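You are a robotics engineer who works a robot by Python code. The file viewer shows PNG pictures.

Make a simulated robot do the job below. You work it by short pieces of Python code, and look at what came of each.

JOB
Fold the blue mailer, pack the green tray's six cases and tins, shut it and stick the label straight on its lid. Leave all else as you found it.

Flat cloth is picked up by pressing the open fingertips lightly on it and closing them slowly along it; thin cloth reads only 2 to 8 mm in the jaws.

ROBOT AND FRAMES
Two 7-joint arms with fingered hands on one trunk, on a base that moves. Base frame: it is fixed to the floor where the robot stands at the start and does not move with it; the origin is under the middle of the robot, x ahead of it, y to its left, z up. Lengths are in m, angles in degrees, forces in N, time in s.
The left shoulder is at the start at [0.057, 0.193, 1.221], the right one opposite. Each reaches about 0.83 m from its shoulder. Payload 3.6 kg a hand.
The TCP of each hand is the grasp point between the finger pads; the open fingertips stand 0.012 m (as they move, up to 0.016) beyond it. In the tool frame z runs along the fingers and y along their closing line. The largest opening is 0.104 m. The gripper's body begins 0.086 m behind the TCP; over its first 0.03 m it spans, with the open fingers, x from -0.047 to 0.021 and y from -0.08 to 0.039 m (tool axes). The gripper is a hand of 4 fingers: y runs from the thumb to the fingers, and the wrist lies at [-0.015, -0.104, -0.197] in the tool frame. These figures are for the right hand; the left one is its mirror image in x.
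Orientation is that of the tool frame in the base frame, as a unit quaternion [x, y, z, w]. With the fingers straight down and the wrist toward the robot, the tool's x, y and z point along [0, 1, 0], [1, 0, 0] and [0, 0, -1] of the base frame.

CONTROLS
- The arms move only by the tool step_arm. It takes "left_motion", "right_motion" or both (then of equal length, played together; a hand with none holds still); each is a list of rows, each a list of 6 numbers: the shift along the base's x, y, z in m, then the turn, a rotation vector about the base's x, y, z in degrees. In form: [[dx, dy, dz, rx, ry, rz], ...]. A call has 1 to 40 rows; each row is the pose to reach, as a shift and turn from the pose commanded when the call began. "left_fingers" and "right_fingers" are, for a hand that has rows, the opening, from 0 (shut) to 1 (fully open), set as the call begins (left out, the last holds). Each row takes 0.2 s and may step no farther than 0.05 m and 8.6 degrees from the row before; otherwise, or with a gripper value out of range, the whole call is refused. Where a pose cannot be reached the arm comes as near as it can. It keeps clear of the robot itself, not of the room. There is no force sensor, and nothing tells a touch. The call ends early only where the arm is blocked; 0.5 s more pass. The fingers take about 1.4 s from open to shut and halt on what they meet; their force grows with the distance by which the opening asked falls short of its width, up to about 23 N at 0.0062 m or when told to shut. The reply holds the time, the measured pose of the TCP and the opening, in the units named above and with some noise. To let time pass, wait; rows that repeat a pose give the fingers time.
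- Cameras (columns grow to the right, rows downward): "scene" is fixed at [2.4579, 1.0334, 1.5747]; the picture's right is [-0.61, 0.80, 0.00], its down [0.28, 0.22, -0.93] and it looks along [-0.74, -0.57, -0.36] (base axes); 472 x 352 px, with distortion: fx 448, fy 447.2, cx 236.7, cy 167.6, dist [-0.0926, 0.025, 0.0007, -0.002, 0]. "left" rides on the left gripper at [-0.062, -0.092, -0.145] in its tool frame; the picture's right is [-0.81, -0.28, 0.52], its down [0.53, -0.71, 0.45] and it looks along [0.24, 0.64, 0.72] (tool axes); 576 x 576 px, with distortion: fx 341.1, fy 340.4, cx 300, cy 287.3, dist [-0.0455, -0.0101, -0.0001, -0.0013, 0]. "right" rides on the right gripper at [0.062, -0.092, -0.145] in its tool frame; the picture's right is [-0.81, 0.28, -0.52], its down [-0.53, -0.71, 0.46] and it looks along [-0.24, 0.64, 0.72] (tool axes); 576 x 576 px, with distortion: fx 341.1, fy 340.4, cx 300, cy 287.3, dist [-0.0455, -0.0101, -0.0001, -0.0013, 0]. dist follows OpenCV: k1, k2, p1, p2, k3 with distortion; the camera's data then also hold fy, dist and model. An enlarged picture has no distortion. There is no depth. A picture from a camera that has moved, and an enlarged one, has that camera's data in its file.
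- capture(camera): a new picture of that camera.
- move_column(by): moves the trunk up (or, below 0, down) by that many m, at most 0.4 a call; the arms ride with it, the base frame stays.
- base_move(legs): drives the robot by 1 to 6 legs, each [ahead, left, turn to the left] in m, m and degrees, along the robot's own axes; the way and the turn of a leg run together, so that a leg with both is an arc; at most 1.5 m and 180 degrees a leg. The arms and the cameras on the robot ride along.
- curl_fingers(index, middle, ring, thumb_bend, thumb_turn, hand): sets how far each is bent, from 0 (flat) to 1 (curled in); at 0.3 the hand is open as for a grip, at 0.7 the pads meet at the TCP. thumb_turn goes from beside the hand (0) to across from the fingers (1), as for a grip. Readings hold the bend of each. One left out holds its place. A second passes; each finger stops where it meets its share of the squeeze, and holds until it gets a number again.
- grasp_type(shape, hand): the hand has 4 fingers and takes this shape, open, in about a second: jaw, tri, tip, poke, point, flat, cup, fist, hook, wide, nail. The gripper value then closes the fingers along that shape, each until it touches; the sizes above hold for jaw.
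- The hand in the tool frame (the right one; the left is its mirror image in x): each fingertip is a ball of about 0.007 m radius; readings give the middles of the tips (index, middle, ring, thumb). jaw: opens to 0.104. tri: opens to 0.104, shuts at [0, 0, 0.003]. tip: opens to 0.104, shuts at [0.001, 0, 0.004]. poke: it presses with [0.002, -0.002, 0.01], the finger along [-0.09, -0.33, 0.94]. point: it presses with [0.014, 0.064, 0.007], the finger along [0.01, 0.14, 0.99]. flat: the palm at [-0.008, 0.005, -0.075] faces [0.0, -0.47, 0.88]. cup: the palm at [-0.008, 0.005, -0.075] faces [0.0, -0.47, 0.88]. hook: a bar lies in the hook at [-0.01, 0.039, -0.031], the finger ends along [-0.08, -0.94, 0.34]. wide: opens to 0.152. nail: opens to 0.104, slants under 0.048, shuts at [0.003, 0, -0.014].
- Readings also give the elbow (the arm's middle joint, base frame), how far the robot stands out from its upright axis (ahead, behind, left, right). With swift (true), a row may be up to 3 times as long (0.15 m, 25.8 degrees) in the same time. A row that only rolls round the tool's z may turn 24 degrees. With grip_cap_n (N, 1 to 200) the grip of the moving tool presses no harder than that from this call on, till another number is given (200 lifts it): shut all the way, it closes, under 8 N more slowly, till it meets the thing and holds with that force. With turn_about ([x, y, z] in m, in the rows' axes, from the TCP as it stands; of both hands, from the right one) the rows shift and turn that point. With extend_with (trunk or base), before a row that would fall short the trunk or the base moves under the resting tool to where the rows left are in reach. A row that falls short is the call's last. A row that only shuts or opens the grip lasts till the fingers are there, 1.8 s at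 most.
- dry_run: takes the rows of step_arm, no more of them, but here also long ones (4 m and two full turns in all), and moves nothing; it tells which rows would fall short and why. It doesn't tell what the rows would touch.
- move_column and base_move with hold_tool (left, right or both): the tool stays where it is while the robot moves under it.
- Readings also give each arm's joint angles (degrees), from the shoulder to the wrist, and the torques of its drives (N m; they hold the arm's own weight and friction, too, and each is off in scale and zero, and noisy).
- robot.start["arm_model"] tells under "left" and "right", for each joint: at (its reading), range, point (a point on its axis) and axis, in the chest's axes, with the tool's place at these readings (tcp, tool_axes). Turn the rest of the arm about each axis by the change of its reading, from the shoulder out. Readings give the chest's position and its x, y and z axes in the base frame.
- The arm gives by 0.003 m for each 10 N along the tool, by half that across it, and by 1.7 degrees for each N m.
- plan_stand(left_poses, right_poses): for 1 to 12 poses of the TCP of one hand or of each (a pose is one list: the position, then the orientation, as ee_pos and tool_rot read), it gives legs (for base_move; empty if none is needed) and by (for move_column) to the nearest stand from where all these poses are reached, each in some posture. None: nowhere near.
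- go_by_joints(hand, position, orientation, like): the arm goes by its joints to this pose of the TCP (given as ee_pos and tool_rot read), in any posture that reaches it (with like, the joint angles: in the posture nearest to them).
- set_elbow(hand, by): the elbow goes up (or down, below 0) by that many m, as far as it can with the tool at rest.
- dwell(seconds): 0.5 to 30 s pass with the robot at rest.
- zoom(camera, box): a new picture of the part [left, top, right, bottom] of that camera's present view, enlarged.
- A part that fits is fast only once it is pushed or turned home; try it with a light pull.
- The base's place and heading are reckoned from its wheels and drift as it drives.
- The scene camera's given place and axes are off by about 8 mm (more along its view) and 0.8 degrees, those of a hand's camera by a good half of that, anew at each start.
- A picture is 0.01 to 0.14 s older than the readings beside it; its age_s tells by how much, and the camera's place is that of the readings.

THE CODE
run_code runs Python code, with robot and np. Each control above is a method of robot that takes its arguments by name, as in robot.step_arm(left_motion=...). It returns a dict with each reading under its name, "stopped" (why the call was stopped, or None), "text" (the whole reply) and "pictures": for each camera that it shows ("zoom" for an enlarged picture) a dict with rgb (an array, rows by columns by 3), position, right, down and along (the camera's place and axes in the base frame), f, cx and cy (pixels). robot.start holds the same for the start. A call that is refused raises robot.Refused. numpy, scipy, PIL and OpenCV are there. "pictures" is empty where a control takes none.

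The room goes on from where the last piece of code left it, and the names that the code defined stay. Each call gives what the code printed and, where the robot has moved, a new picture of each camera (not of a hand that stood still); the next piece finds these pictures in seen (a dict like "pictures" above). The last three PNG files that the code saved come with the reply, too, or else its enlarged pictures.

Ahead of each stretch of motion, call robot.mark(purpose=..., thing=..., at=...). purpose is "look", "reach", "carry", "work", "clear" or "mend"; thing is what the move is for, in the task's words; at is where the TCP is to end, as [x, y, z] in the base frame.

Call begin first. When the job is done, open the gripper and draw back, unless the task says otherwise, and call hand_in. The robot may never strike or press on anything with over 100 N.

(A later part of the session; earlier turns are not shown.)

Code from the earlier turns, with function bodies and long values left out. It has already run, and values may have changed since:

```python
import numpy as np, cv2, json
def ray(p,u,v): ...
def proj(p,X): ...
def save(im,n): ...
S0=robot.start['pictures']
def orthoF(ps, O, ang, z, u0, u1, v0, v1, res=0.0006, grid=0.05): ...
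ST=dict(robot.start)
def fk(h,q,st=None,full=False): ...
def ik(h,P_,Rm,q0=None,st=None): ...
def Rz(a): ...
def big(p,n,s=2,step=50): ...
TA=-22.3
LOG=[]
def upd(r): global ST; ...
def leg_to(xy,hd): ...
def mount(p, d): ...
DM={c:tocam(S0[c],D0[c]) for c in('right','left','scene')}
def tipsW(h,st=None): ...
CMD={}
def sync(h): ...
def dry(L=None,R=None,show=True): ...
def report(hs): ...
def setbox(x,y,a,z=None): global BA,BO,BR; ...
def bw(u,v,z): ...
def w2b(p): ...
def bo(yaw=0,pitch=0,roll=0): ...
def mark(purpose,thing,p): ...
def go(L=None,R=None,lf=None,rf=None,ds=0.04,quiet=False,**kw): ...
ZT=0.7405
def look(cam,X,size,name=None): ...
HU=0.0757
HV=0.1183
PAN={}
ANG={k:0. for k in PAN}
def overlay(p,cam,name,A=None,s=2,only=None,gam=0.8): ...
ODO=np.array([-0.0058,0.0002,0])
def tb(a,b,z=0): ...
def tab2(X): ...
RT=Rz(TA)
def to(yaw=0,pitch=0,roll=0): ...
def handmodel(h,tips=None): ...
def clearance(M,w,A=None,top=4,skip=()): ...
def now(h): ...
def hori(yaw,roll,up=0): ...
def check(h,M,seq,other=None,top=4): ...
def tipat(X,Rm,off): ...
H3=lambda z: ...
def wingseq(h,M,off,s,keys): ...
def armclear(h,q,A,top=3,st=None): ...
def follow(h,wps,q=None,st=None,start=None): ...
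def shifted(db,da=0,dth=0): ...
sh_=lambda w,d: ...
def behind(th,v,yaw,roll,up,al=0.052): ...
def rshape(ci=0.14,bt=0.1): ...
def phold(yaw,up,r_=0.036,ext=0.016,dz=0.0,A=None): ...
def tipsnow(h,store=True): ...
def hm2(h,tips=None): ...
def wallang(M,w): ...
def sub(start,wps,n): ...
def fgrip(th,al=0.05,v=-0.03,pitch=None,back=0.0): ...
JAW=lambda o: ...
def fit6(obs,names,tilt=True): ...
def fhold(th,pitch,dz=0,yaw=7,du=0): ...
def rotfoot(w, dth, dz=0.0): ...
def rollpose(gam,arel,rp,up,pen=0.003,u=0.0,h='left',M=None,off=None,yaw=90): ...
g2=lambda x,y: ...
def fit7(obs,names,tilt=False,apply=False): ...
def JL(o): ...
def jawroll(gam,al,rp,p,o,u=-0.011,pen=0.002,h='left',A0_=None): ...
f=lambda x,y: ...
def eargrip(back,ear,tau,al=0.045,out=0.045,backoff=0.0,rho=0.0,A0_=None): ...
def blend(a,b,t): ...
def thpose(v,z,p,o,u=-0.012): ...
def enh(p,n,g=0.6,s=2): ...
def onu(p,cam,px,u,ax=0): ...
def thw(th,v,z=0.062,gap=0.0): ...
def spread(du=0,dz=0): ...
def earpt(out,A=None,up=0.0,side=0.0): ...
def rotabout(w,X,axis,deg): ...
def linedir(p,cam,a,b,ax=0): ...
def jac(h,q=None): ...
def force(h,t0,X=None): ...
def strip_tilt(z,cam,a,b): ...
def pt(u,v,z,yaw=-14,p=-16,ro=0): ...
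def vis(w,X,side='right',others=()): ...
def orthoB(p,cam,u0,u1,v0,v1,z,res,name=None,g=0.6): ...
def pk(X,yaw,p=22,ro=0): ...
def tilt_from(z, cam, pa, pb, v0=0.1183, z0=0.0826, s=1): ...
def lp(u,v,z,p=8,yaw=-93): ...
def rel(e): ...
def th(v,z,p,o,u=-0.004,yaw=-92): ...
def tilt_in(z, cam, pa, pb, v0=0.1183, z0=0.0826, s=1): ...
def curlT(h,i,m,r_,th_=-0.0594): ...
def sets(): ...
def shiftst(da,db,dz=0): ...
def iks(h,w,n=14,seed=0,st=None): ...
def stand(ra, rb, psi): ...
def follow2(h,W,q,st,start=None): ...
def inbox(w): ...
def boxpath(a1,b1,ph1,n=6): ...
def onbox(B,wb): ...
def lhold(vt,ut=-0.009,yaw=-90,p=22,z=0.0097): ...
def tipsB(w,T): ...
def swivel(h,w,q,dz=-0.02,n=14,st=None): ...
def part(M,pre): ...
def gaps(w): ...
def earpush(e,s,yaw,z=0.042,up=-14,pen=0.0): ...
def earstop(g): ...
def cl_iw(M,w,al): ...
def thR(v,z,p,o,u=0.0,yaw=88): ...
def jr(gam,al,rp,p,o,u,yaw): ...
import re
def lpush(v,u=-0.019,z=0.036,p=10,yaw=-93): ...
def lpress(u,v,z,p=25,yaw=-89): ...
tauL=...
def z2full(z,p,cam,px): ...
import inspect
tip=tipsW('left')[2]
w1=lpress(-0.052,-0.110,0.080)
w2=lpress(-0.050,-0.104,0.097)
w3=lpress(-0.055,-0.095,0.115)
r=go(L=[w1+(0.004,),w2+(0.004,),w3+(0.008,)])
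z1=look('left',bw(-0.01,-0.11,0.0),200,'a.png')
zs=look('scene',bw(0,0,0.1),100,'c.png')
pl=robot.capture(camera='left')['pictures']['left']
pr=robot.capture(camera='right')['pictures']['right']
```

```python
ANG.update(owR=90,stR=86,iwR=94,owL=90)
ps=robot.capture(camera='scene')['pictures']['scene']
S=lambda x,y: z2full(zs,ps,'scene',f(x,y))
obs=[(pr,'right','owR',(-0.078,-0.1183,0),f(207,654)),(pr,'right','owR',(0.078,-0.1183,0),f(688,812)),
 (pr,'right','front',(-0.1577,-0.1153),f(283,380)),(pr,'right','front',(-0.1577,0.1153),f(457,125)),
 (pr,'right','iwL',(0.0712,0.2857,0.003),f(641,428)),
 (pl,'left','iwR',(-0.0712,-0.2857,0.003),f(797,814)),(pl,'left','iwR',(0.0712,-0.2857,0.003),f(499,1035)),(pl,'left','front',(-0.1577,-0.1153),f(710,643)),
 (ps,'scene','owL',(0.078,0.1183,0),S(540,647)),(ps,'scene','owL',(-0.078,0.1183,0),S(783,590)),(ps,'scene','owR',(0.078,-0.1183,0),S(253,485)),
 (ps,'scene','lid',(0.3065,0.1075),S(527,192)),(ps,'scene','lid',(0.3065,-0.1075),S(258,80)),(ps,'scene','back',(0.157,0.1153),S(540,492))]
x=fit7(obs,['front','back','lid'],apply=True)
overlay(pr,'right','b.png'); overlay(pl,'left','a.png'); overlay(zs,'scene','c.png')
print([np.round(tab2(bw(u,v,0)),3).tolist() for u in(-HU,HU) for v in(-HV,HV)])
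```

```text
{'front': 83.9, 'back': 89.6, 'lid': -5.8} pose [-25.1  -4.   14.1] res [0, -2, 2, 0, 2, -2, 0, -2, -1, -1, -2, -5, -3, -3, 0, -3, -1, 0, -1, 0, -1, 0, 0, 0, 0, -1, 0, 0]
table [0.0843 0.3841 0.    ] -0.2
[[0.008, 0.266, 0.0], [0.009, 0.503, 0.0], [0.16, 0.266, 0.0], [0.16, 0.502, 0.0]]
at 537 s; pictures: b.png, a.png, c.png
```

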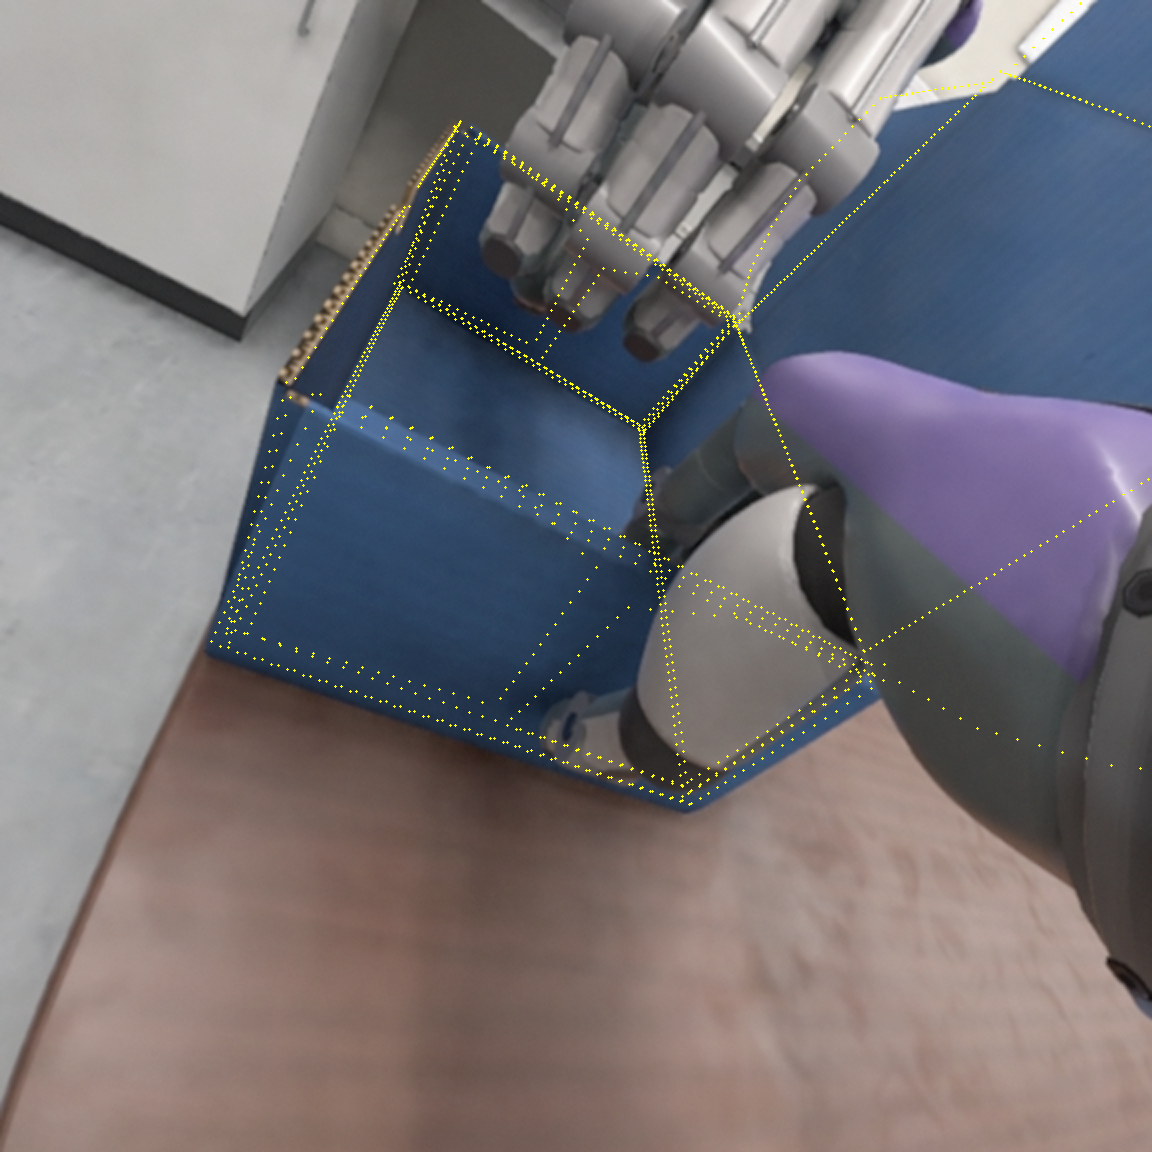

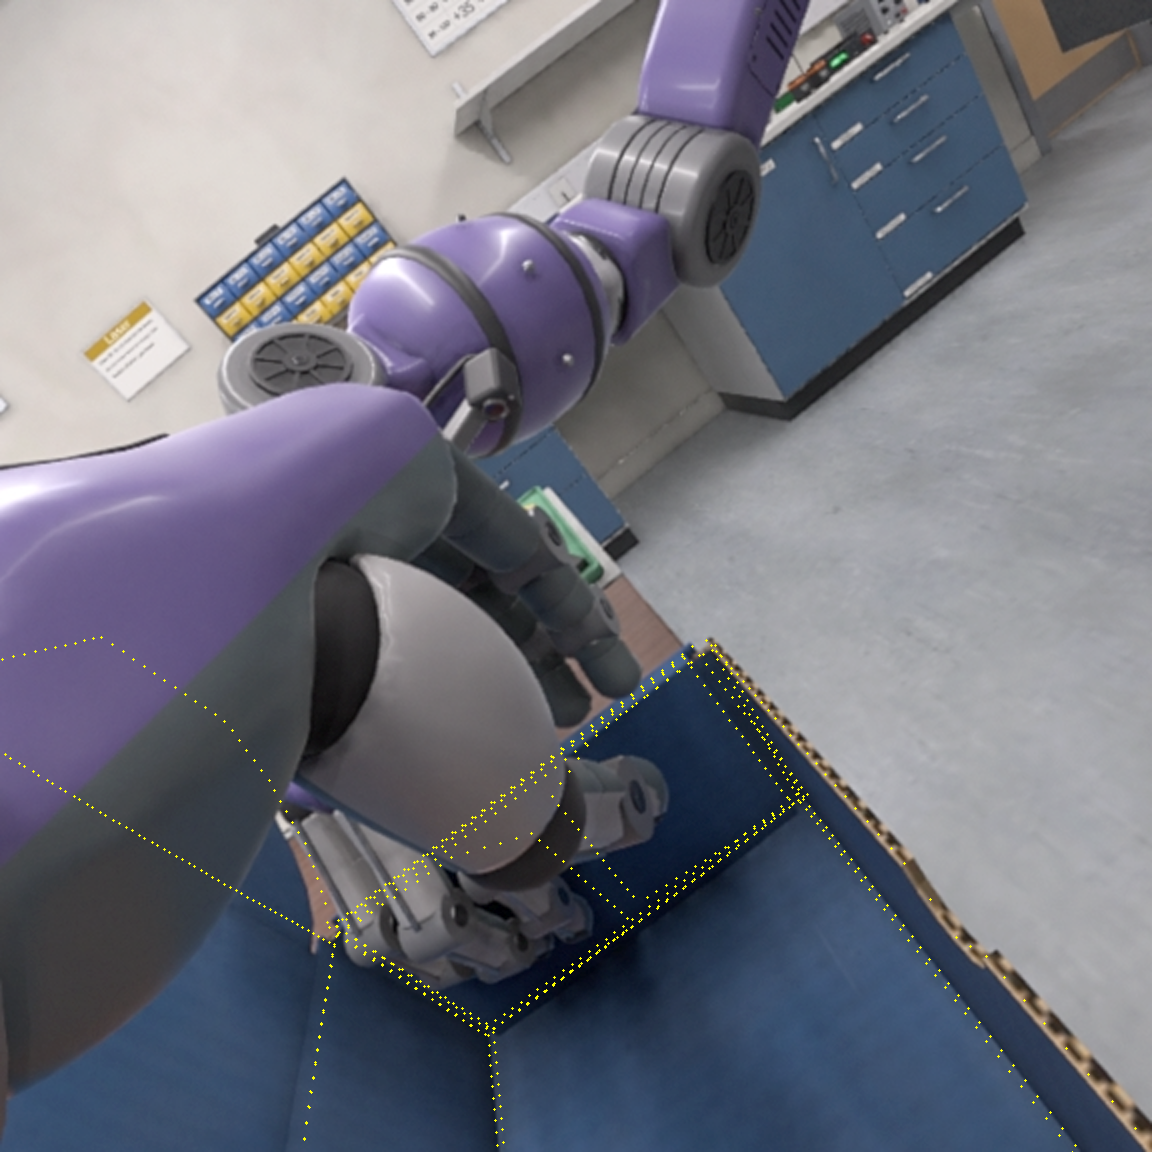

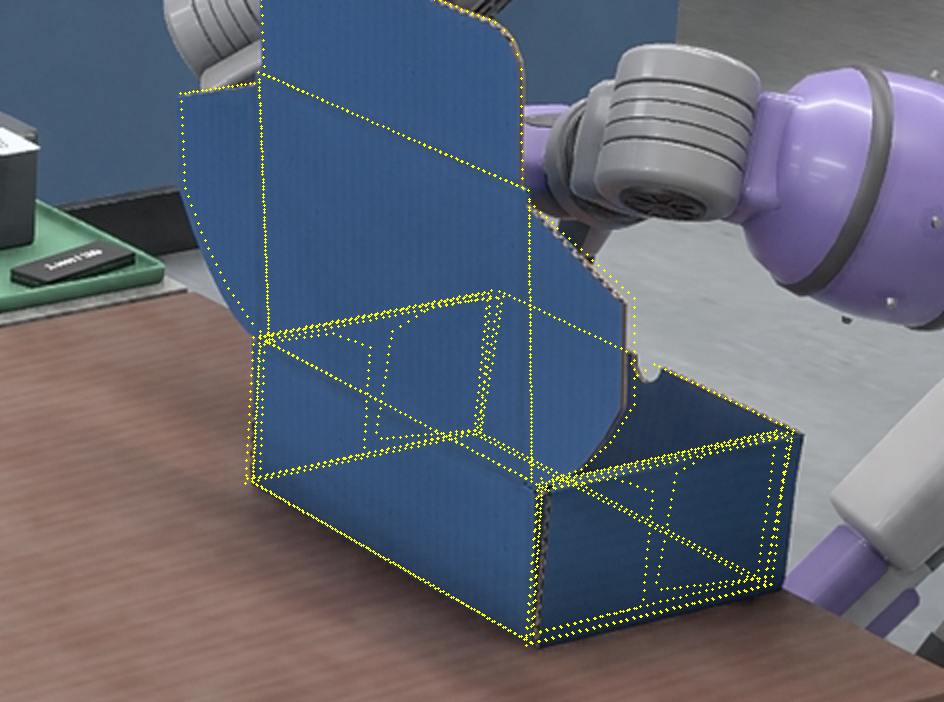

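```python
z=look('scene',tb(0.13,-0.19,0.02),78,'a.png'); enh(z,'a.png',0.8)
print(LOG[-1]['text'] if isinstance(LOG[-1],dict) and 'text' in LOG[-1] else type(LOG[-1]))
print(ST['text'][:2500] if 'text' in ST else [k for k in ST])
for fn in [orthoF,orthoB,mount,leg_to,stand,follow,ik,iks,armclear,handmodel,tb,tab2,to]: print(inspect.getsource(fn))
```

```text
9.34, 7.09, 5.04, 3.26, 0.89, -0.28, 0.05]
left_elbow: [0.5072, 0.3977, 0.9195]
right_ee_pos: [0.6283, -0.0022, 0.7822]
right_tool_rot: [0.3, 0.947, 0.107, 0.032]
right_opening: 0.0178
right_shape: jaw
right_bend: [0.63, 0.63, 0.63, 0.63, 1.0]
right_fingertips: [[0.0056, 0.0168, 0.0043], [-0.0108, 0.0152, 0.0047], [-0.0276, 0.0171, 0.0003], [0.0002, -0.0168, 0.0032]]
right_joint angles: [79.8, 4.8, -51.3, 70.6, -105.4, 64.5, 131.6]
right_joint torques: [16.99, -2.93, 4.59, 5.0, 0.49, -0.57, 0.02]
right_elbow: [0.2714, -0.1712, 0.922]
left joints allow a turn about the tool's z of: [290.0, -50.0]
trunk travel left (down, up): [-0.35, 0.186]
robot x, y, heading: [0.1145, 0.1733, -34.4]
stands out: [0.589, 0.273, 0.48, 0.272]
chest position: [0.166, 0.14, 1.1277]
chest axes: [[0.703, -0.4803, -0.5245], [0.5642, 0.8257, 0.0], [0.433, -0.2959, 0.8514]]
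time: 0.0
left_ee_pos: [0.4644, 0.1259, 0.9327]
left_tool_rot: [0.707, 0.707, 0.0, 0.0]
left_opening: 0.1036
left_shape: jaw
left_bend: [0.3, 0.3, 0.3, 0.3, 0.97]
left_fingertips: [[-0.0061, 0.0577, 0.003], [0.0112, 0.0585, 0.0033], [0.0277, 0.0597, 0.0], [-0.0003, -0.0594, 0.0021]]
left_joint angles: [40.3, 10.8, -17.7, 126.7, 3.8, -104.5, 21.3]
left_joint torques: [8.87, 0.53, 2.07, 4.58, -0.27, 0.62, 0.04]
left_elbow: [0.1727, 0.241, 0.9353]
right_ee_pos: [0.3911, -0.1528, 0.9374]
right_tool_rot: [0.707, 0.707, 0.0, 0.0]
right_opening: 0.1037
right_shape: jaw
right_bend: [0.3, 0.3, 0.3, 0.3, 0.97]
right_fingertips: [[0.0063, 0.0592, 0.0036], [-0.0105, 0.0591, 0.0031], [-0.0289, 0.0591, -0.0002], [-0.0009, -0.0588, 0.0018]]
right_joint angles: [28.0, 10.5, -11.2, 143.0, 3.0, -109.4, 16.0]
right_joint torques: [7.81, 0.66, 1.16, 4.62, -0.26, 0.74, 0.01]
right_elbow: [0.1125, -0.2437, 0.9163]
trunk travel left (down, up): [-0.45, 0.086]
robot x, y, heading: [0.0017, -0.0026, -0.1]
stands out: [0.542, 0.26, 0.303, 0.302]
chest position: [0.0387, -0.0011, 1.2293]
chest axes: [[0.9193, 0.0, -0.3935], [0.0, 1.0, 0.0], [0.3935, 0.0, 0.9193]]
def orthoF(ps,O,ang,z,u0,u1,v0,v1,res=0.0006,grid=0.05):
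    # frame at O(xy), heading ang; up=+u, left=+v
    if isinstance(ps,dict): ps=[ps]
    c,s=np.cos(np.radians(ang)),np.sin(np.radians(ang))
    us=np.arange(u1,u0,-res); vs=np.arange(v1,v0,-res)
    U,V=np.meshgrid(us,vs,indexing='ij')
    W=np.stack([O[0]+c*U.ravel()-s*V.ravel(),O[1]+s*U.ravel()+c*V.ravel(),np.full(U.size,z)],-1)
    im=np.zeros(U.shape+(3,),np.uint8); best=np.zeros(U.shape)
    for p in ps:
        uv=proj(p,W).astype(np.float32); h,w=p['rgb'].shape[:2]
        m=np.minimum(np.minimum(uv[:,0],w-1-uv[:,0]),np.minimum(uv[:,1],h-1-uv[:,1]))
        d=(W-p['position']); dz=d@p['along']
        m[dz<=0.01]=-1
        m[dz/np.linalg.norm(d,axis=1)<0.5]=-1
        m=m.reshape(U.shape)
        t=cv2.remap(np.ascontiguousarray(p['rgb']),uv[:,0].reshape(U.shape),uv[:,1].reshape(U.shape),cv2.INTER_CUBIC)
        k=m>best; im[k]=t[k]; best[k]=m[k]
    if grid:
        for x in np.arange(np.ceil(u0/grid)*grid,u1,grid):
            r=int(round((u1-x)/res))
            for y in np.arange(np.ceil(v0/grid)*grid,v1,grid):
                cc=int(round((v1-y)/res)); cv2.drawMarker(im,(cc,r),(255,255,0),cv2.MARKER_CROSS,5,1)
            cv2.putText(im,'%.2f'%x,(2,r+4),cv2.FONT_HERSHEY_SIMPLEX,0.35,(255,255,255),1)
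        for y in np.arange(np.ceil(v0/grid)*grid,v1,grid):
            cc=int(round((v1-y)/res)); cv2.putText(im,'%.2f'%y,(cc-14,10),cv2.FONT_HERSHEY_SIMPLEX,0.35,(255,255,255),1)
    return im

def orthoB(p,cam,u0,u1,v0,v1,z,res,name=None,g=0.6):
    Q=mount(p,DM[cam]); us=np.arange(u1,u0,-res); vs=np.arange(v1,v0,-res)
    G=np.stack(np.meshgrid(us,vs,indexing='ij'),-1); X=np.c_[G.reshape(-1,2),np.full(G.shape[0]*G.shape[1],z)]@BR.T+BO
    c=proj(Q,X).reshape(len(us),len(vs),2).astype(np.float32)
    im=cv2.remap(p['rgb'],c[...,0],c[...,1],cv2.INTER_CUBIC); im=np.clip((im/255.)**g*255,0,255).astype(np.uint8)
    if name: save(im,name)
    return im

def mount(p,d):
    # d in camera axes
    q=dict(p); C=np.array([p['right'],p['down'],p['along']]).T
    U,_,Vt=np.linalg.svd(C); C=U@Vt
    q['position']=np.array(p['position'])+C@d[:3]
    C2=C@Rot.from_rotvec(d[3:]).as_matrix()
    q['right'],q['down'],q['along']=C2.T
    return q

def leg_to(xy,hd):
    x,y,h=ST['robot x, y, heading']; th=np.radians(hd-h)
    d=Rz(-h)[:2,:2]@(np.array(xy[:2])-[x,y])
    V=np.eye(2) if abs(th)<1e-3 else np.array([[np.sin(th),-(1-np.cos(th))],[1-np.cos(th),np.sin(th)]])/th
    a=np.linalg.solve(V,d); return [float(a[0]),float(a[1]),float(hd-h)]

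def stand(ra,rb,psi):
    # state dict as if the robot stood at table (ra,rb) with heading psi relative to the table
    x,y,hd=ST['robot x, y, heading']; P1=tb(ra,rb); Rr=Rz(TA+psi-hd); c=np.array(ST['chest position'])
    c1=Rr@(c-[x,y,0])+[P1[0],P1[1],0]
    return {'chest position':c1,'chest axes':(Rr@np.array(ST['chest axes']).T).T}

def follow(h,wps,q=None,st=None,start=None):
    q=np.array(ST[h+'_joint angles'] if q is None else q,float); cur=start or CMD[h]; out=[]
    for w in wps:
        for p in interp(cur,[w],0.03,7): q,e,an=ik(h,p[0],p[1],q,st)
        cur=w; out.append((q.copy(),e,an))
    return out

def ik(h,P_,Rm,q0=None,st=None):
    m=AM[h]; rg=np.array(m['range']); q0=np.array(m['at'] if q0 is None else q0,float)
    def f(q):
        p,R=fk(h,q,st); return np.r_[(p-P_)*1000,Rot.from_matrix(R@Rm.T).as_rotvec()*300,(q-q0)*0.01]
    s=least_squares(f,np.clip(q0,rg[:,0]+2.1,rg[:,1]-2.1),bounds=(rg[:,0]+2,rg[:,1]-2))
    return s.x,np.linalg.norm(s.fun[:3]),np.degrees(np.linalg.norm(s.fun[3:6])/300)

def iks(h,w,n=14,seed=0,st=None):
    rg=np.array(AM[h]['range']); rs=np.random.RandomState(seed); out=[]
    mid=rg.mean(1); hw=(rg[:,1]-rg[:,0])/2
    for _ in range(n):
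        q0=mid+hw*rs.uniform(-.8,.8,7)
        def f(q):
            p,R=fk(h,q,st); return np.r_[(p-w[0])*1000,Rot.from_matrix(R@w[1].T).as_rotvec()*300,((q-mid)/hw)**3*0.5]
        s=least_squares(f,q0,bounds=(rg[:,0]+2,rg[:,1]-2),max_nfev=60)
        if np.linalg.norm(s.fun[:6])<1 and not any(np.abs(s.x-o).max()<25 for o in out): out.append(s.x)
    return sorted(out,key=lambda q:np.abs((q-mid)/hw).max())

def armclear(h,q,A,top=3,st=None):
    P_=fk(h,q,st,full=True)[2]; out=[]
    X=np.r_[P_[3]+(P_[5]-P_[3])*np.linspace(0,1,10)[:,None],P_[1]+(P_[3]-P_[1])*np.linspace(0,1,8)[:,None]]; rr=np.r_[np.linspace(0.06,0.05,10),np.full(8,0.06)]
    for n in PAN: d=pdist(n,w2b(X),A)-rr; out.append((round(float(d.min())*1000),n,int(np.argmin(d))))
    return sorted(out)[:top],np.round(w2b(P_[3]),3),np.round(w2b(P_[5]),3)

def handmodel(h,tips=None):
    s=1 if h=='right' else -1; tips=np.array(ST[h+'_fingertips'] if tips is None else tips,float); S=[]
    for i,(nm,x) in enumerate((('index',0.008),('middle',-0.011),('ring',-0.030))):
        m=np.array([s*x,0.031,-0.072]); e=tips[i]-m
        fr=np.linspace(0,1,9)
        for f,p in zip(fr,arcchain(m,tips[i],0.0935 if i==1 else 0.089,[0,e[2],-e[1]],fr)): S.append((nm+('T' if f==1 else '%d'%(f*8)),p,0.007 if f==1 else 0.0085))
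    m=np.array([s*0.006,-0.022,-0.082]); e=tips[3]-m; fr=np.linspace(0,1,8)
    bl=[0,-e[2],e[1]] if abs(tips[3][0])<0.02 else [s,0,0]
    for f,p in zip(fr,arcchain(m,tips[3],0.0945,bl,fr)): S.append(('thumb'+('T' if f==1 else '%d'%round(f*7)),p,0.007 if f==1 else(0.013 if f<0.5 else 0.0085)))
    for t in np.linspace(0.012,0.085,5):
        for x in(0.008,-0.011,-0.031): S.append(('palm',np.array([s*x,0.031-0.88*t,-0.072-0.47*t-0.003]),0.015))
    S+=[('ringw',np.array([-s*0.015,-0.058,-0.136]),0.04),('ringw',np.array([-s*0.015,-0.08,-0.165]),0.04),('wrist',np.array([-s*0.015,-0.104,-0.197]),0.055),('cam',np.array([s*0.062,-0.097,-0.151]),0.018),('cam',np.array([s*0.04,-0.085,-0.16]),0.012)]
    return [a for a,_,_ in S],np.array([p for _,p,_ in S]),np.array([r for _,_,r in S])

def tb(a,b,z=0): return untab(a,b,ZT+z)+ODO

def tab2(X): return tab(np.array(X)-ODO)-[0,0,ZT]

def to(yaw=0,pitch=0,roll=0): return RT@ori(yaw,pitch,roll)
at 537 s; pictures: a.png
```

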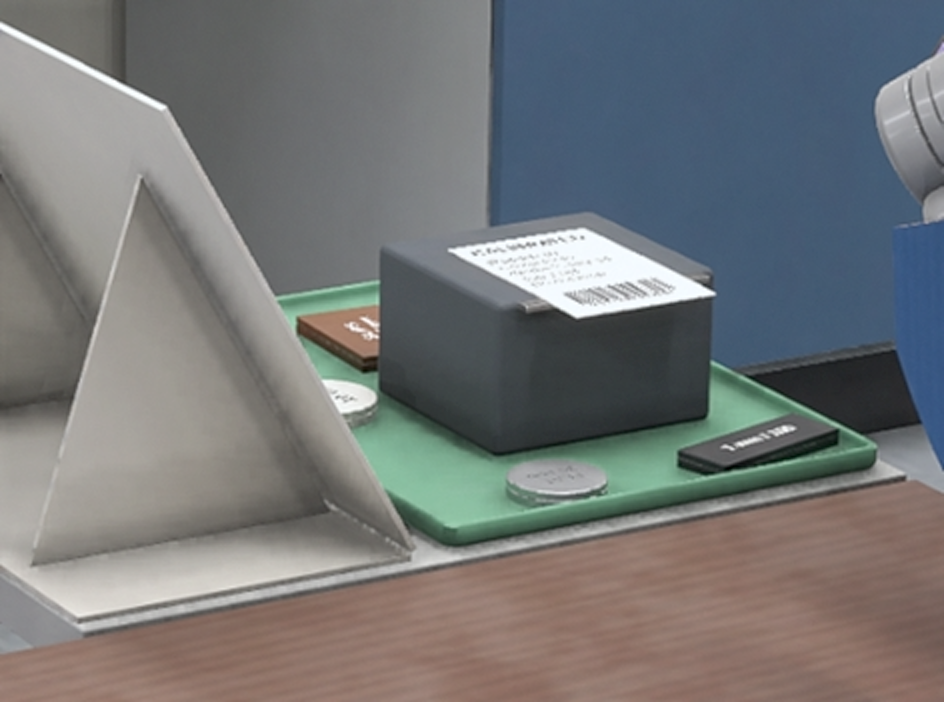

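```python
def findpics(obj,name,depth=0):
    if isinstance(obj,dict):
        if 'rgb' in obj and 'position' in obj: yield name,obj
        elif depth<3:
            for k,v in list(obj.items()): yield from findpics(v,f'{name}[{k!r}]',depth+1)
    elif isinstance(obj,(list,tuple)) and depth<3 and len(obj)<300:
        for i,v in enumerate(obj): yield from findpics(v,f'{name}[{i}]',depth+1)
C0=tb(0.13,-0.19,0.0); out=[]; seen_ids=set()
for k,v in list(globals().items()):
    if k.startswith('__'): continue
    for n,p in findpics(v,k):
        if id(p) in seen_ids: continue
        seen_ids.add(id(p))
        d=C0-np.array(p['position']); 
        if d@np.array(p['along'])<0.05 or np.linalg.norm(d)>1.2: continue
        c=proj(p,C0)[0]; H,W=p['rgb'].shape[:2]
        if -50<c[0]<W+50 and -50<c[1]<H+50: out.append((n,round(float(np.linalg.norm(d)),2),round(float(p['f'])),np.round(tab2(p['position']),2).tolist(),np.round(c).tolist()))
for o in out: print(o)
print(ODO, DM)
```

```text
("seen['left']", 0.7, 341, [0.01, 0.47, 0.2], [241.0, 293.0])
("S0['right']", 0.52, 341, [-0.18, 0.06, 0.34], [417.0, 443.0])
("S0['left']", 0.62, 341, [-0.16, 0.23, 0.34], [81.0, 362.0])
('obs[5][0]', 0.7, 341, [0.01, 0.47, 0.2], [241.0, 293.0])
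("VIEWS[6]['ps'][4]", 0.73, 975, [0.29, 0.5, 0.17], [36.0, -44.0])
('pl_', 1.03, 341, [0.1, 0.82, 0.24], [573.0, 486.0])
('pl1', 0.82, 341, [-0.12, 0.58, 0.1], [449.0, 43.0])
("P0['right']", 0.72, 341, [0.02, 0.47, 0.28], [415.0, 578.0])
('zb', 0.68, 815, [-0.01, 0.45, 0.2], [10.0, -4.0])
("P5['left']", 0.8, 341, [0.05, 0.58, 0.21], [577.0, -41.0])
('obsL[0][0]', 0.68, 341, [-0.01, 0.45, 0.2], [248.0, 284.0])
('p1', 0.67, 620, [0.01, 0.44, 0.18], [112.0, 77.0])
[-0.0058  0.0002  0.    ] {'right': array([ 0.001 ,  0.0082, -0.0043, -0.0017,  0.0015, -0.0099]), 'left': array([-0.0036, -0.0024,  0.0128,  0.0048,  0.0034, -0.0025]), 'scene': array([ 0.0016, -0.0009,  0.0051, -0.0013, -0.0025, -0.0165])}
at 537 s; pictures: none, as the robot has not moved
```

```python
Ot=tb(0,0)-ODO
im1=orthoF(mount(S0['right'],DM['right']),Ot[:2],TA,ZT+0.008,-0.05,0.42,-0.42,0.08,res=0.0005)
im2=orthoF(mount(S0['left'],DM['left']),Ot[:2],TA,ZT+0.008,-0.05,0.42,-0.42,0.08,res=0.0005)
save(im1,'a.png'); save(im2,'b.png')
big(S0['right'],'c.png')
```

```text
at 537 s; pictures: a.png, b.png, c.png
```

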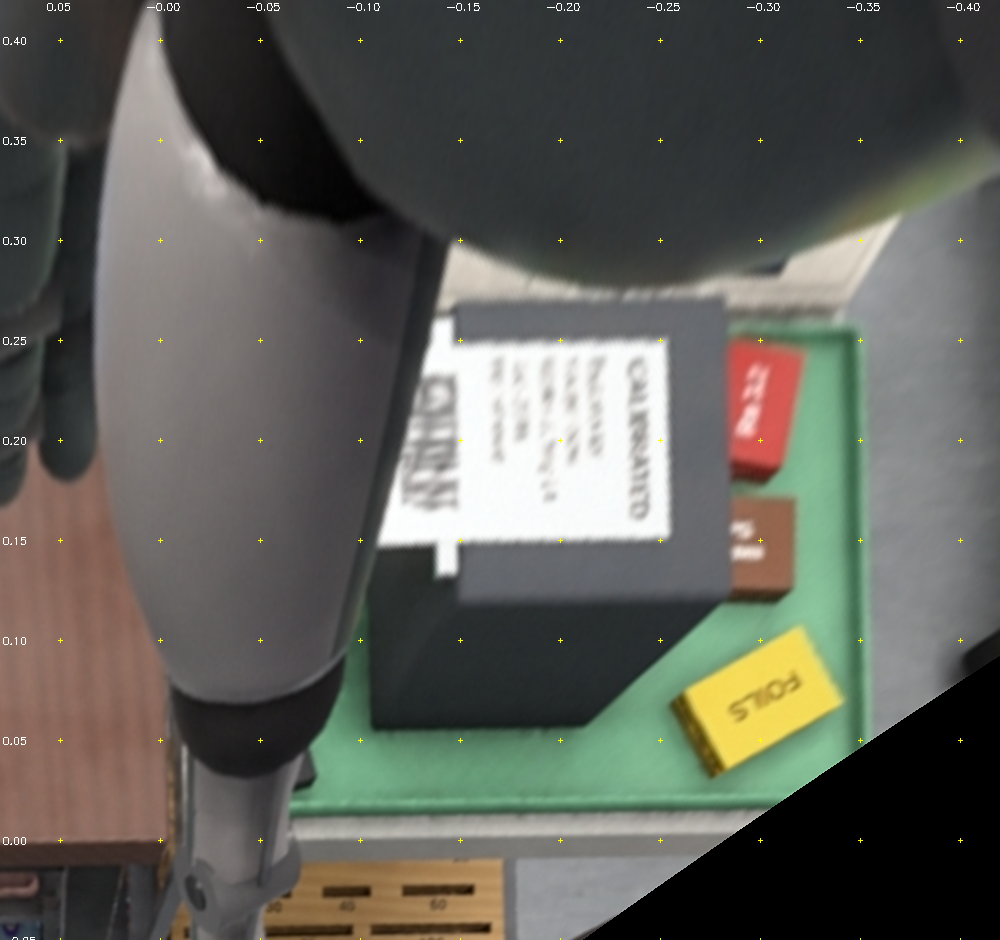

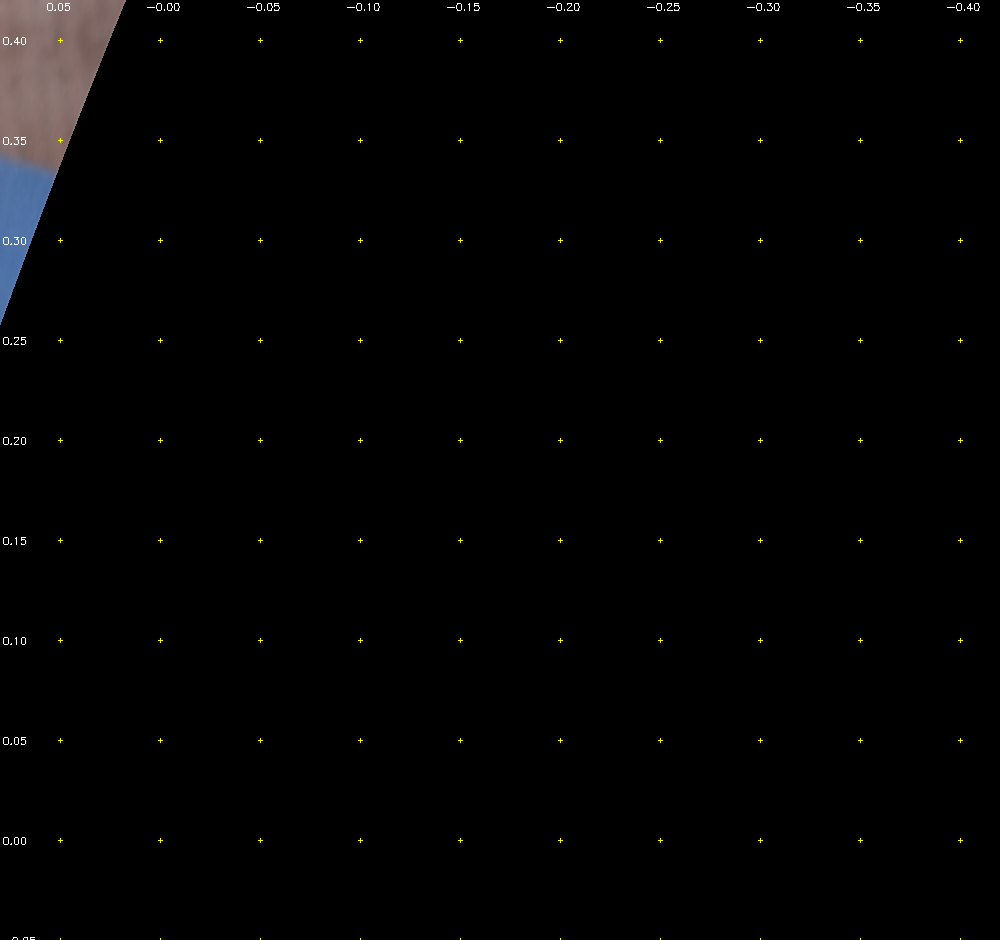

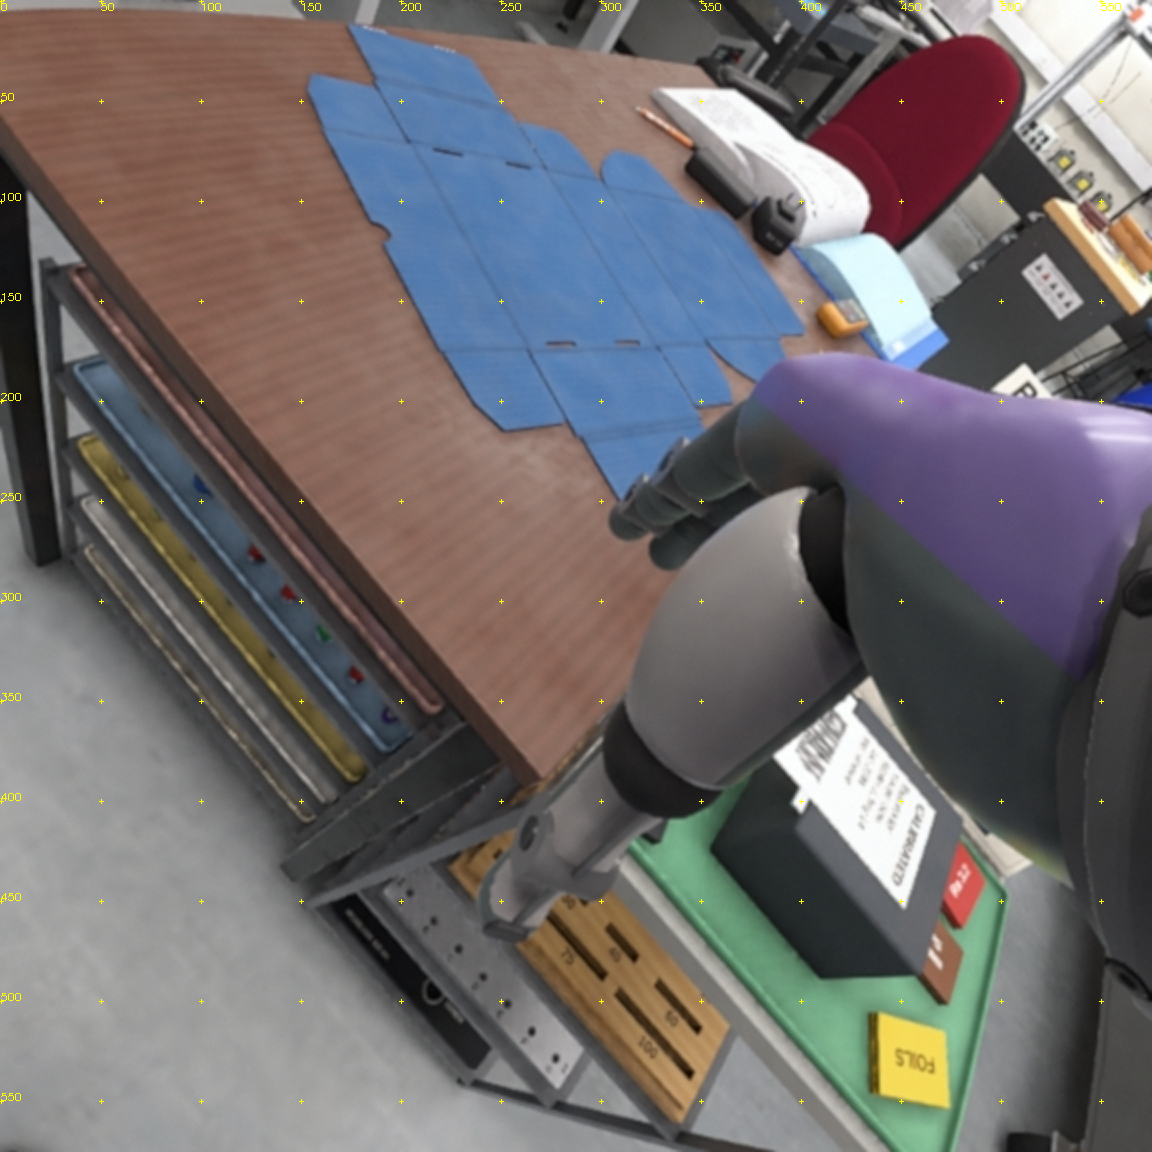

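```python
for h in('left','right'):
    P_=fk(h,ST[h+'_joint angles'],None,full=True)[2]; print(h,np.round([tab2(p) for p in P_[[1,3,5]]],3).tolist())
G={'yellow':[(0.068,-0.295,28)],'brown':[(0.143,-0.28,0),(0.143,-0.28,90)],'red':[(0.21,-0.292,75),(0.21,-0.292,-15)],'grid':[(0.205,-0.2,90),(0.205,-0.2,-90)],'flat':[(0.17,-0.073,0),(0.17,-0.073,45)],'black':[(0.048,-0.072,80),(0.048,-0.072,0)]}
for sd in[(-0.38,0.09,-12),(-0.36,0.05,-5),(-0.34,0.05,0),(-0.34,0.0,0)]:
    st=stand(*sd); sh=fk('right',ST['right_joint angles'],st,full=True)[2][1]; shL=fk('left',ST['left_joint angles'],st,full=True)[2][1]
    print(sd,'sh',np.round(tab2(sh),3),np.round(tab2(shL),3))
    o=[]
    for n,gs in G.items():
        for a,b,y in gs:
            Rm=to(y,0); wr=tb(a,b,0.01)+Rm@np.array([-0.015,-0.104,-0.197]); o.append((n,y,round(float(np.linalg.norm(wr-sh)),3)))
    print('  ',o)
z=look('scene',tb(-0.3,0.2,-0.35),200,'a.png')
```

```text
left [[-0.33, 0.411, 0.377], [-0.17, 0.595, 0.18], [0.091, 0.488, 0.246]]
right [[-0.41, 0.034, 0.377], [-0.171, -0.021, 0.182], [0.078, 0.124, 0.21]]
(-0.38, 0.09, -12) sh [-0.343 -0.113  0.377] [-0.263  0.264  0.377]
   [('yellow', 28, 0.441), ('brown', 0, 0.456), ('brown', 90, 0.594), ('red', 75, 0.633), ('red', -15, 0.508), ('grid', 90, 0.618), ('grid', -90, 0.56), ('flat', 0, 0.443), ('flat', 45, 0.483), ('black', 80, 0.428), ('black', 0, 0.334)]
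(-0.36, 0.05, -5) sh [-0.298 -0.147  0.377] [-0.265  0.237  0.377]
   [('yellow', 28, 0.39), ('brown', 0, 0.406), ('brown', 90, 0.542), ('red', 75, 0.58), ('red', -15, 0.458), ('grid', 90, 0.568), ('grid', -90, 0.52), ('flat', 0, 0.406), ('flat', 45, 0.44), ('black', 80, 0.384), ('black', 0, 0.302)]
(-0.34, 0.05, 0) sh [-0.261 -0.141  0.377] [-0.262  0.244  0.377]
   [('yellow', 28, 0.368), ('brown', 0, 0.378), ('brown', 90, 0.514), ('red', 75, 0.552), ('red', -15, 0.428), ('grid', 90, 0.536), ('grid', -90, 0.484), ('flat', 0, 0.373), ('flat', 45, 0.406), ('black', 80, 0.352), ('black', 0, 0.272)]
(-0.34, 0.0, 0) sh [-0.261 -0.191  0.377] [-0.262  0.194  0.377]
   [('yellow', 28, 0.341), ('brown', 0, 0.36), ('brown', 90, 0.492), ('red', 75, 0.531), ('red', -15, 0.414), ('grid', 90, 0.523), ('grid', -90, 0.492), ('flat', 0, 0.383), ('flat', 45, 0.407), ('black', 80, 0.35), ('black', 0, 0.286)]
at 537 s; pictures: a.png
```

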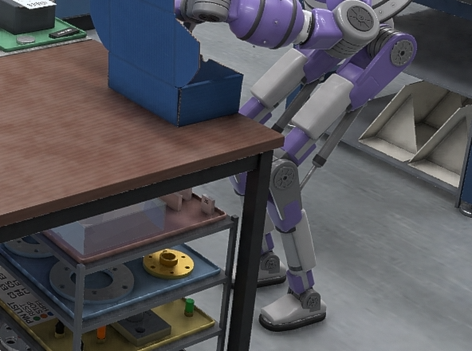

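```python
print(np.round(w2b(CMD['left'][0]),3),np.round(w2b(CMD['right'][0]),3),np.round(w2b(tipsW('right')),3))
wl1=(bw(-0.04,-0.05,0.14),CMD['left'][1]); wl2=(bw(-0.03,0.2,0.19),bo(-80,32))
wr=(bw(0.0,-0.1152,0.071),bo(90,8))
MR=hm2('right',JAW(0.17))
print(tipsB(wr,np.array(JAW(0.17))))
print([ (np.round(q).tolist(),round(e,1)) for q,e,a in follow('left',[wl1,wl2])], [ (np.round(q).tolist(),round(e,1)) for q,e,a in follow('right',[wr])])
print(clearance(MR,wr,ANG,4))
t=dry(L=[wl1,wl2],R=[blend(CMD['right'],wr,0.3) if False else wr,wr])
# knee
o,d=ray(mount(z,DM['scene']),285,180); x,y,hd=ST['robot x, y, heading']; n=Rz(hd)@[0,1,0]
for off in(0.12,0.17,0.2):
    t_=(off-(o-[x,y,0])@n)/(d@n); print(off,np.round(Rz(-hd)@(o+d*t_-[x,y,0]),3))
```

```text
[-0.05  -0.066  0.112] [ 0.008 -0.115  0.044] [[ 0.009 -0.096  0.041]
 [ 0.025 -0.101  0.04 ]
 [ 0.041 -0.104  0.045]
 [ 0.007 -0.13   0.035]]
[[-0.006, -0.099, 0.07], [0.011, -0.099, 0.069], [0.028, -0.099, 0.073], [-0.0, -0.131, 0.066]]
[([59.0, 46.0, -13.0, 94.0, -69.0, 89.0, 113.0], np.float64(0.0)), ([38.0, 64.0, 20.0, 71.0, -54.0, 100.0, 101.0], np.float64(0.0))] [([87.0, 2.0, -53.0, 66.0, -100.0, 76.0, 124.0], np.float64(0.0))]
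[(4.5, 'iwR', 'indexT'), (4.7, 'owR', 'thumbT'), (7.8, 'ebR', 'middleT'), (8.3, 'efR', 'indexT')]
every row is in reach
0.12 [0.083 0.12  0.425]
0.17 [0.119 0.17  0.455]
0.2 [0.14  0.2   0.473]
at 537 s; pictures: scene
```

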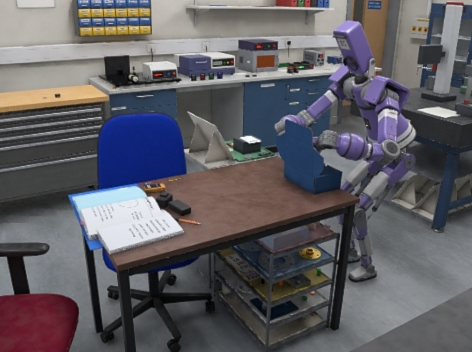

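```python
mark('reach','blue mailer: right wall',wr[0])
r=go(L=[wl1,wl2],R=[wr])
r=go(R=[wr],rf=0,grip_cap_n=4)
print(np.round(w2b(tipsW('right')),4))
z1=look('left',bw(0.0,-0.11,0.03),150,'a.png'); enh(z1,'a.png',0.55)
```

```text
left t 540.1 box [-0.032   0.202   0.1904] err mm [-2.   2.   0.4] deg [-0.3  0.  -0.1] open 0.0162 bend [0.64, 0.63, 0.64, 0.64, 1.0]
   q [37.3, 64.3, 19.4, 69.7, -53.0, 99.6, 100.0] tau [5.76, 16.06, 5.73, 3.05, 0.93, -0.18, 0.06]
   tips [[-0.0062, 0.0146, 0.0035], [0.0111, 0.0148, 0.004], [0.0267, 0.0147, -0.0001], [-0.0001, -0.0158, 0.0037]]
right t 540.1 box [ 0.0002 -0.1187  0.0711] err mm [ 0.2 -3.5  0.1] deg [-0.1 -0.3 -0.3] open 0.0178 bend [0.63, 0.63, 0.63, 0.63, 1.0]
   q [86.5, 2.5, -53.0, 66.7, -100.5, 75.1, 124.4] tau [17.35, -2.3, 4.75, 4.79, 0.55, -0.4, 0.06]
   tips [[0.0056, 0.0168, 0.0043], [-0.0108, 0.0152, 0.0047], [-0.0276, 0.0171, 0.0003], [0.0002, -0.0168, 0.0032]]
right t 541.2 box [ 0.0002 -0.1191  0.071 ] err mm [ 0.2 -3.9  0. ] deg [-0.1 -0.3 -0.2] open 0.0064 bend [0.69, 0.68, 0.69, 0.66, 1.0]
   q [86.5, 2.5, -53.0, 66.7, -100.5, 75.1, 124.3] tau [17.37, -2.38, 4.82, 4.42, 0.57, -0.51, 0.0]
   tips [[0.0057, 0.0088, 0.0039], [-0.0111, 0.0093, 0.0033], [-0.0265, 0.0093, 0.0008], [-0.0001, -0.0132, 0.0031]]
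[[-0.0055 -0.1098  0.0683]
 [ 0.0113 -0.1094  0.0691]
 [ 0.0267 -0.1098  0.0716]
 [ 0.0003 -0.1317  0.0661]]
at 541 s; pictures: scene, right, left, a.png
```

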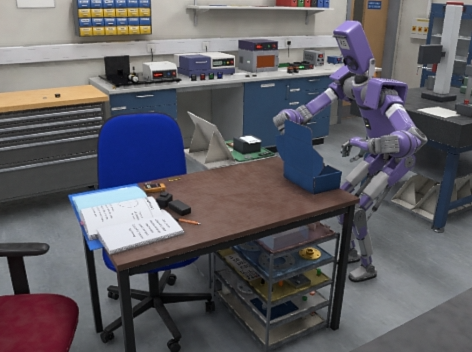

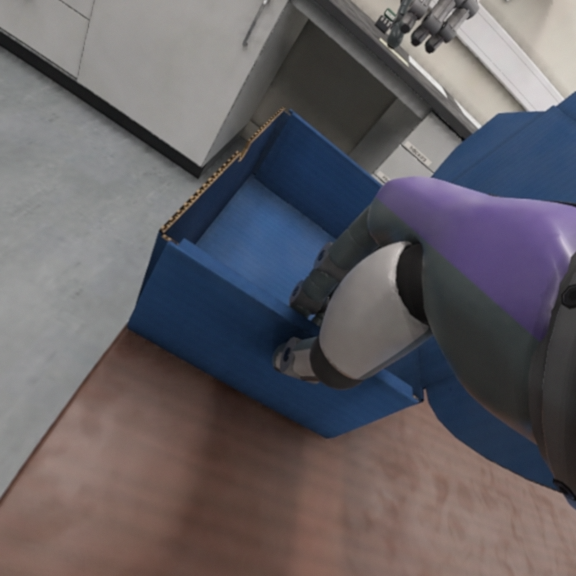

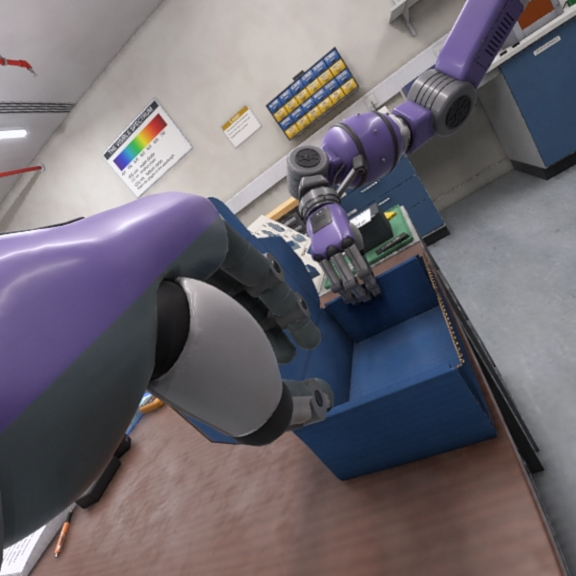

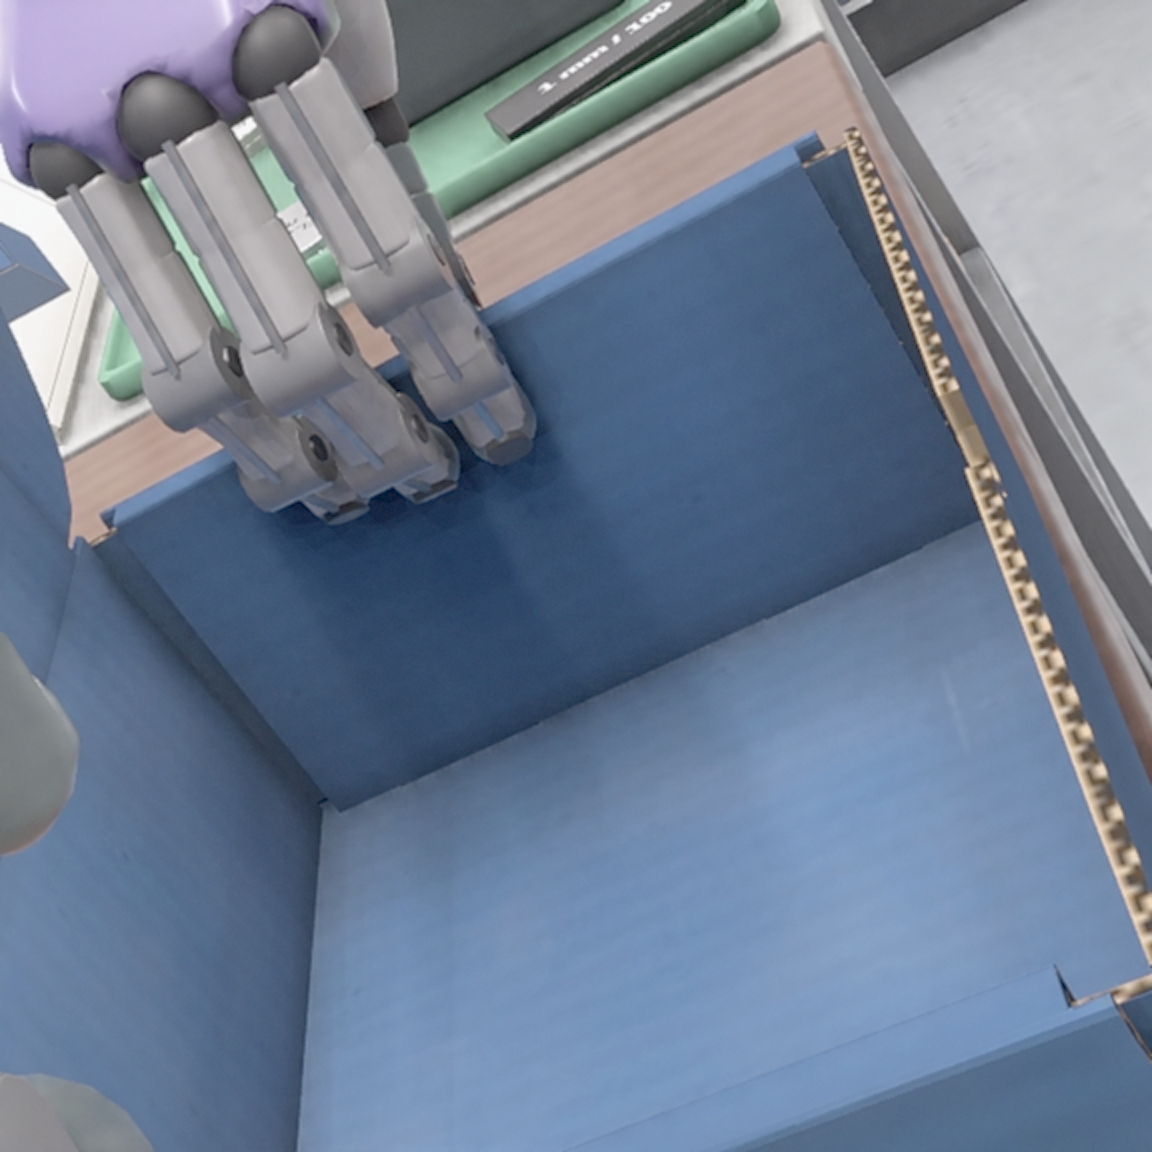

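```python
c0=bw(0,0,0); w0=CMD['right']
Rq=Rz(-6); sh=RT@np.array([0.033,-0.042,0])
w1=(c0+sh+Rq@(w0[0]-c0),Rq@w0[1])
leg=leg_to(tb(-0.36,0.07),TA-4); print(leg)
x,y,hd=ST['robot x, y, heading']; Pn=tb(-0.36,0.07); Rr=Rz(TA-4-hd)
fin=Rr@(w1[0]-[x,y,0])+[Pn[0],Pn[1],0]; print(np.round(tab2(Rr@(c0+sh-[x,y,0])+[Pn[0],Pn[1],0]),3))
t=dry(R=[w1])
if t.startswith('every'):
    mark('carry','blue mailer',fin)
    r=go(R=[w1+(0.015,)],quiet=True)
    relB=(CMD['right'][1].T@(c0+sh-CMD['right'][0]), CMD['right'][1].T@Rq@BR)
    r=upd(robot.base_move(legs=[leg])); print(r.get('stopped'),ST['robot x, y, heading'])
    print([l for l in r['text'].split('\n') if not re.match(r'^(time|left_|right_|trunk travel|robot x|stands out|chest |left joints allow|right joints allow)',l)])
    sync('left'); sync('right')
    cB=CMD['right'][0]+CMD['right'][1]@relB[0]; RB=CMD['right'][1]@relB[1]
    setbox(cB[0],cB[1],float(np.degrees(np.arctan2(RB[1,0],RB[0,0])))); print(np.round(tab2(BO),3),BA-TA)
    pl=robot.capture(camera='left')['pictures']['left']; pr=robot.capture(camera='right')['pictures']['right']
    zs=look('scene',bw(0,0,0.1),120)
    overlay(pr,'right','b.png'); overlay(pl,'left','a.png'); overlay(zs,'scene','c.png')
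```

```text
[0.10977945036985193, -0.15344725690970376, 8.099999999999998]
[ 0.184  0.253 -0.   ]
every row is in reach
None [0.1353, -0.0104, -26.7]
[]
[0.188 0.25  0.   ] 1.2827008140139782
at 545 s; pictures: scene, right, left, b.png, a.png, c.png
```

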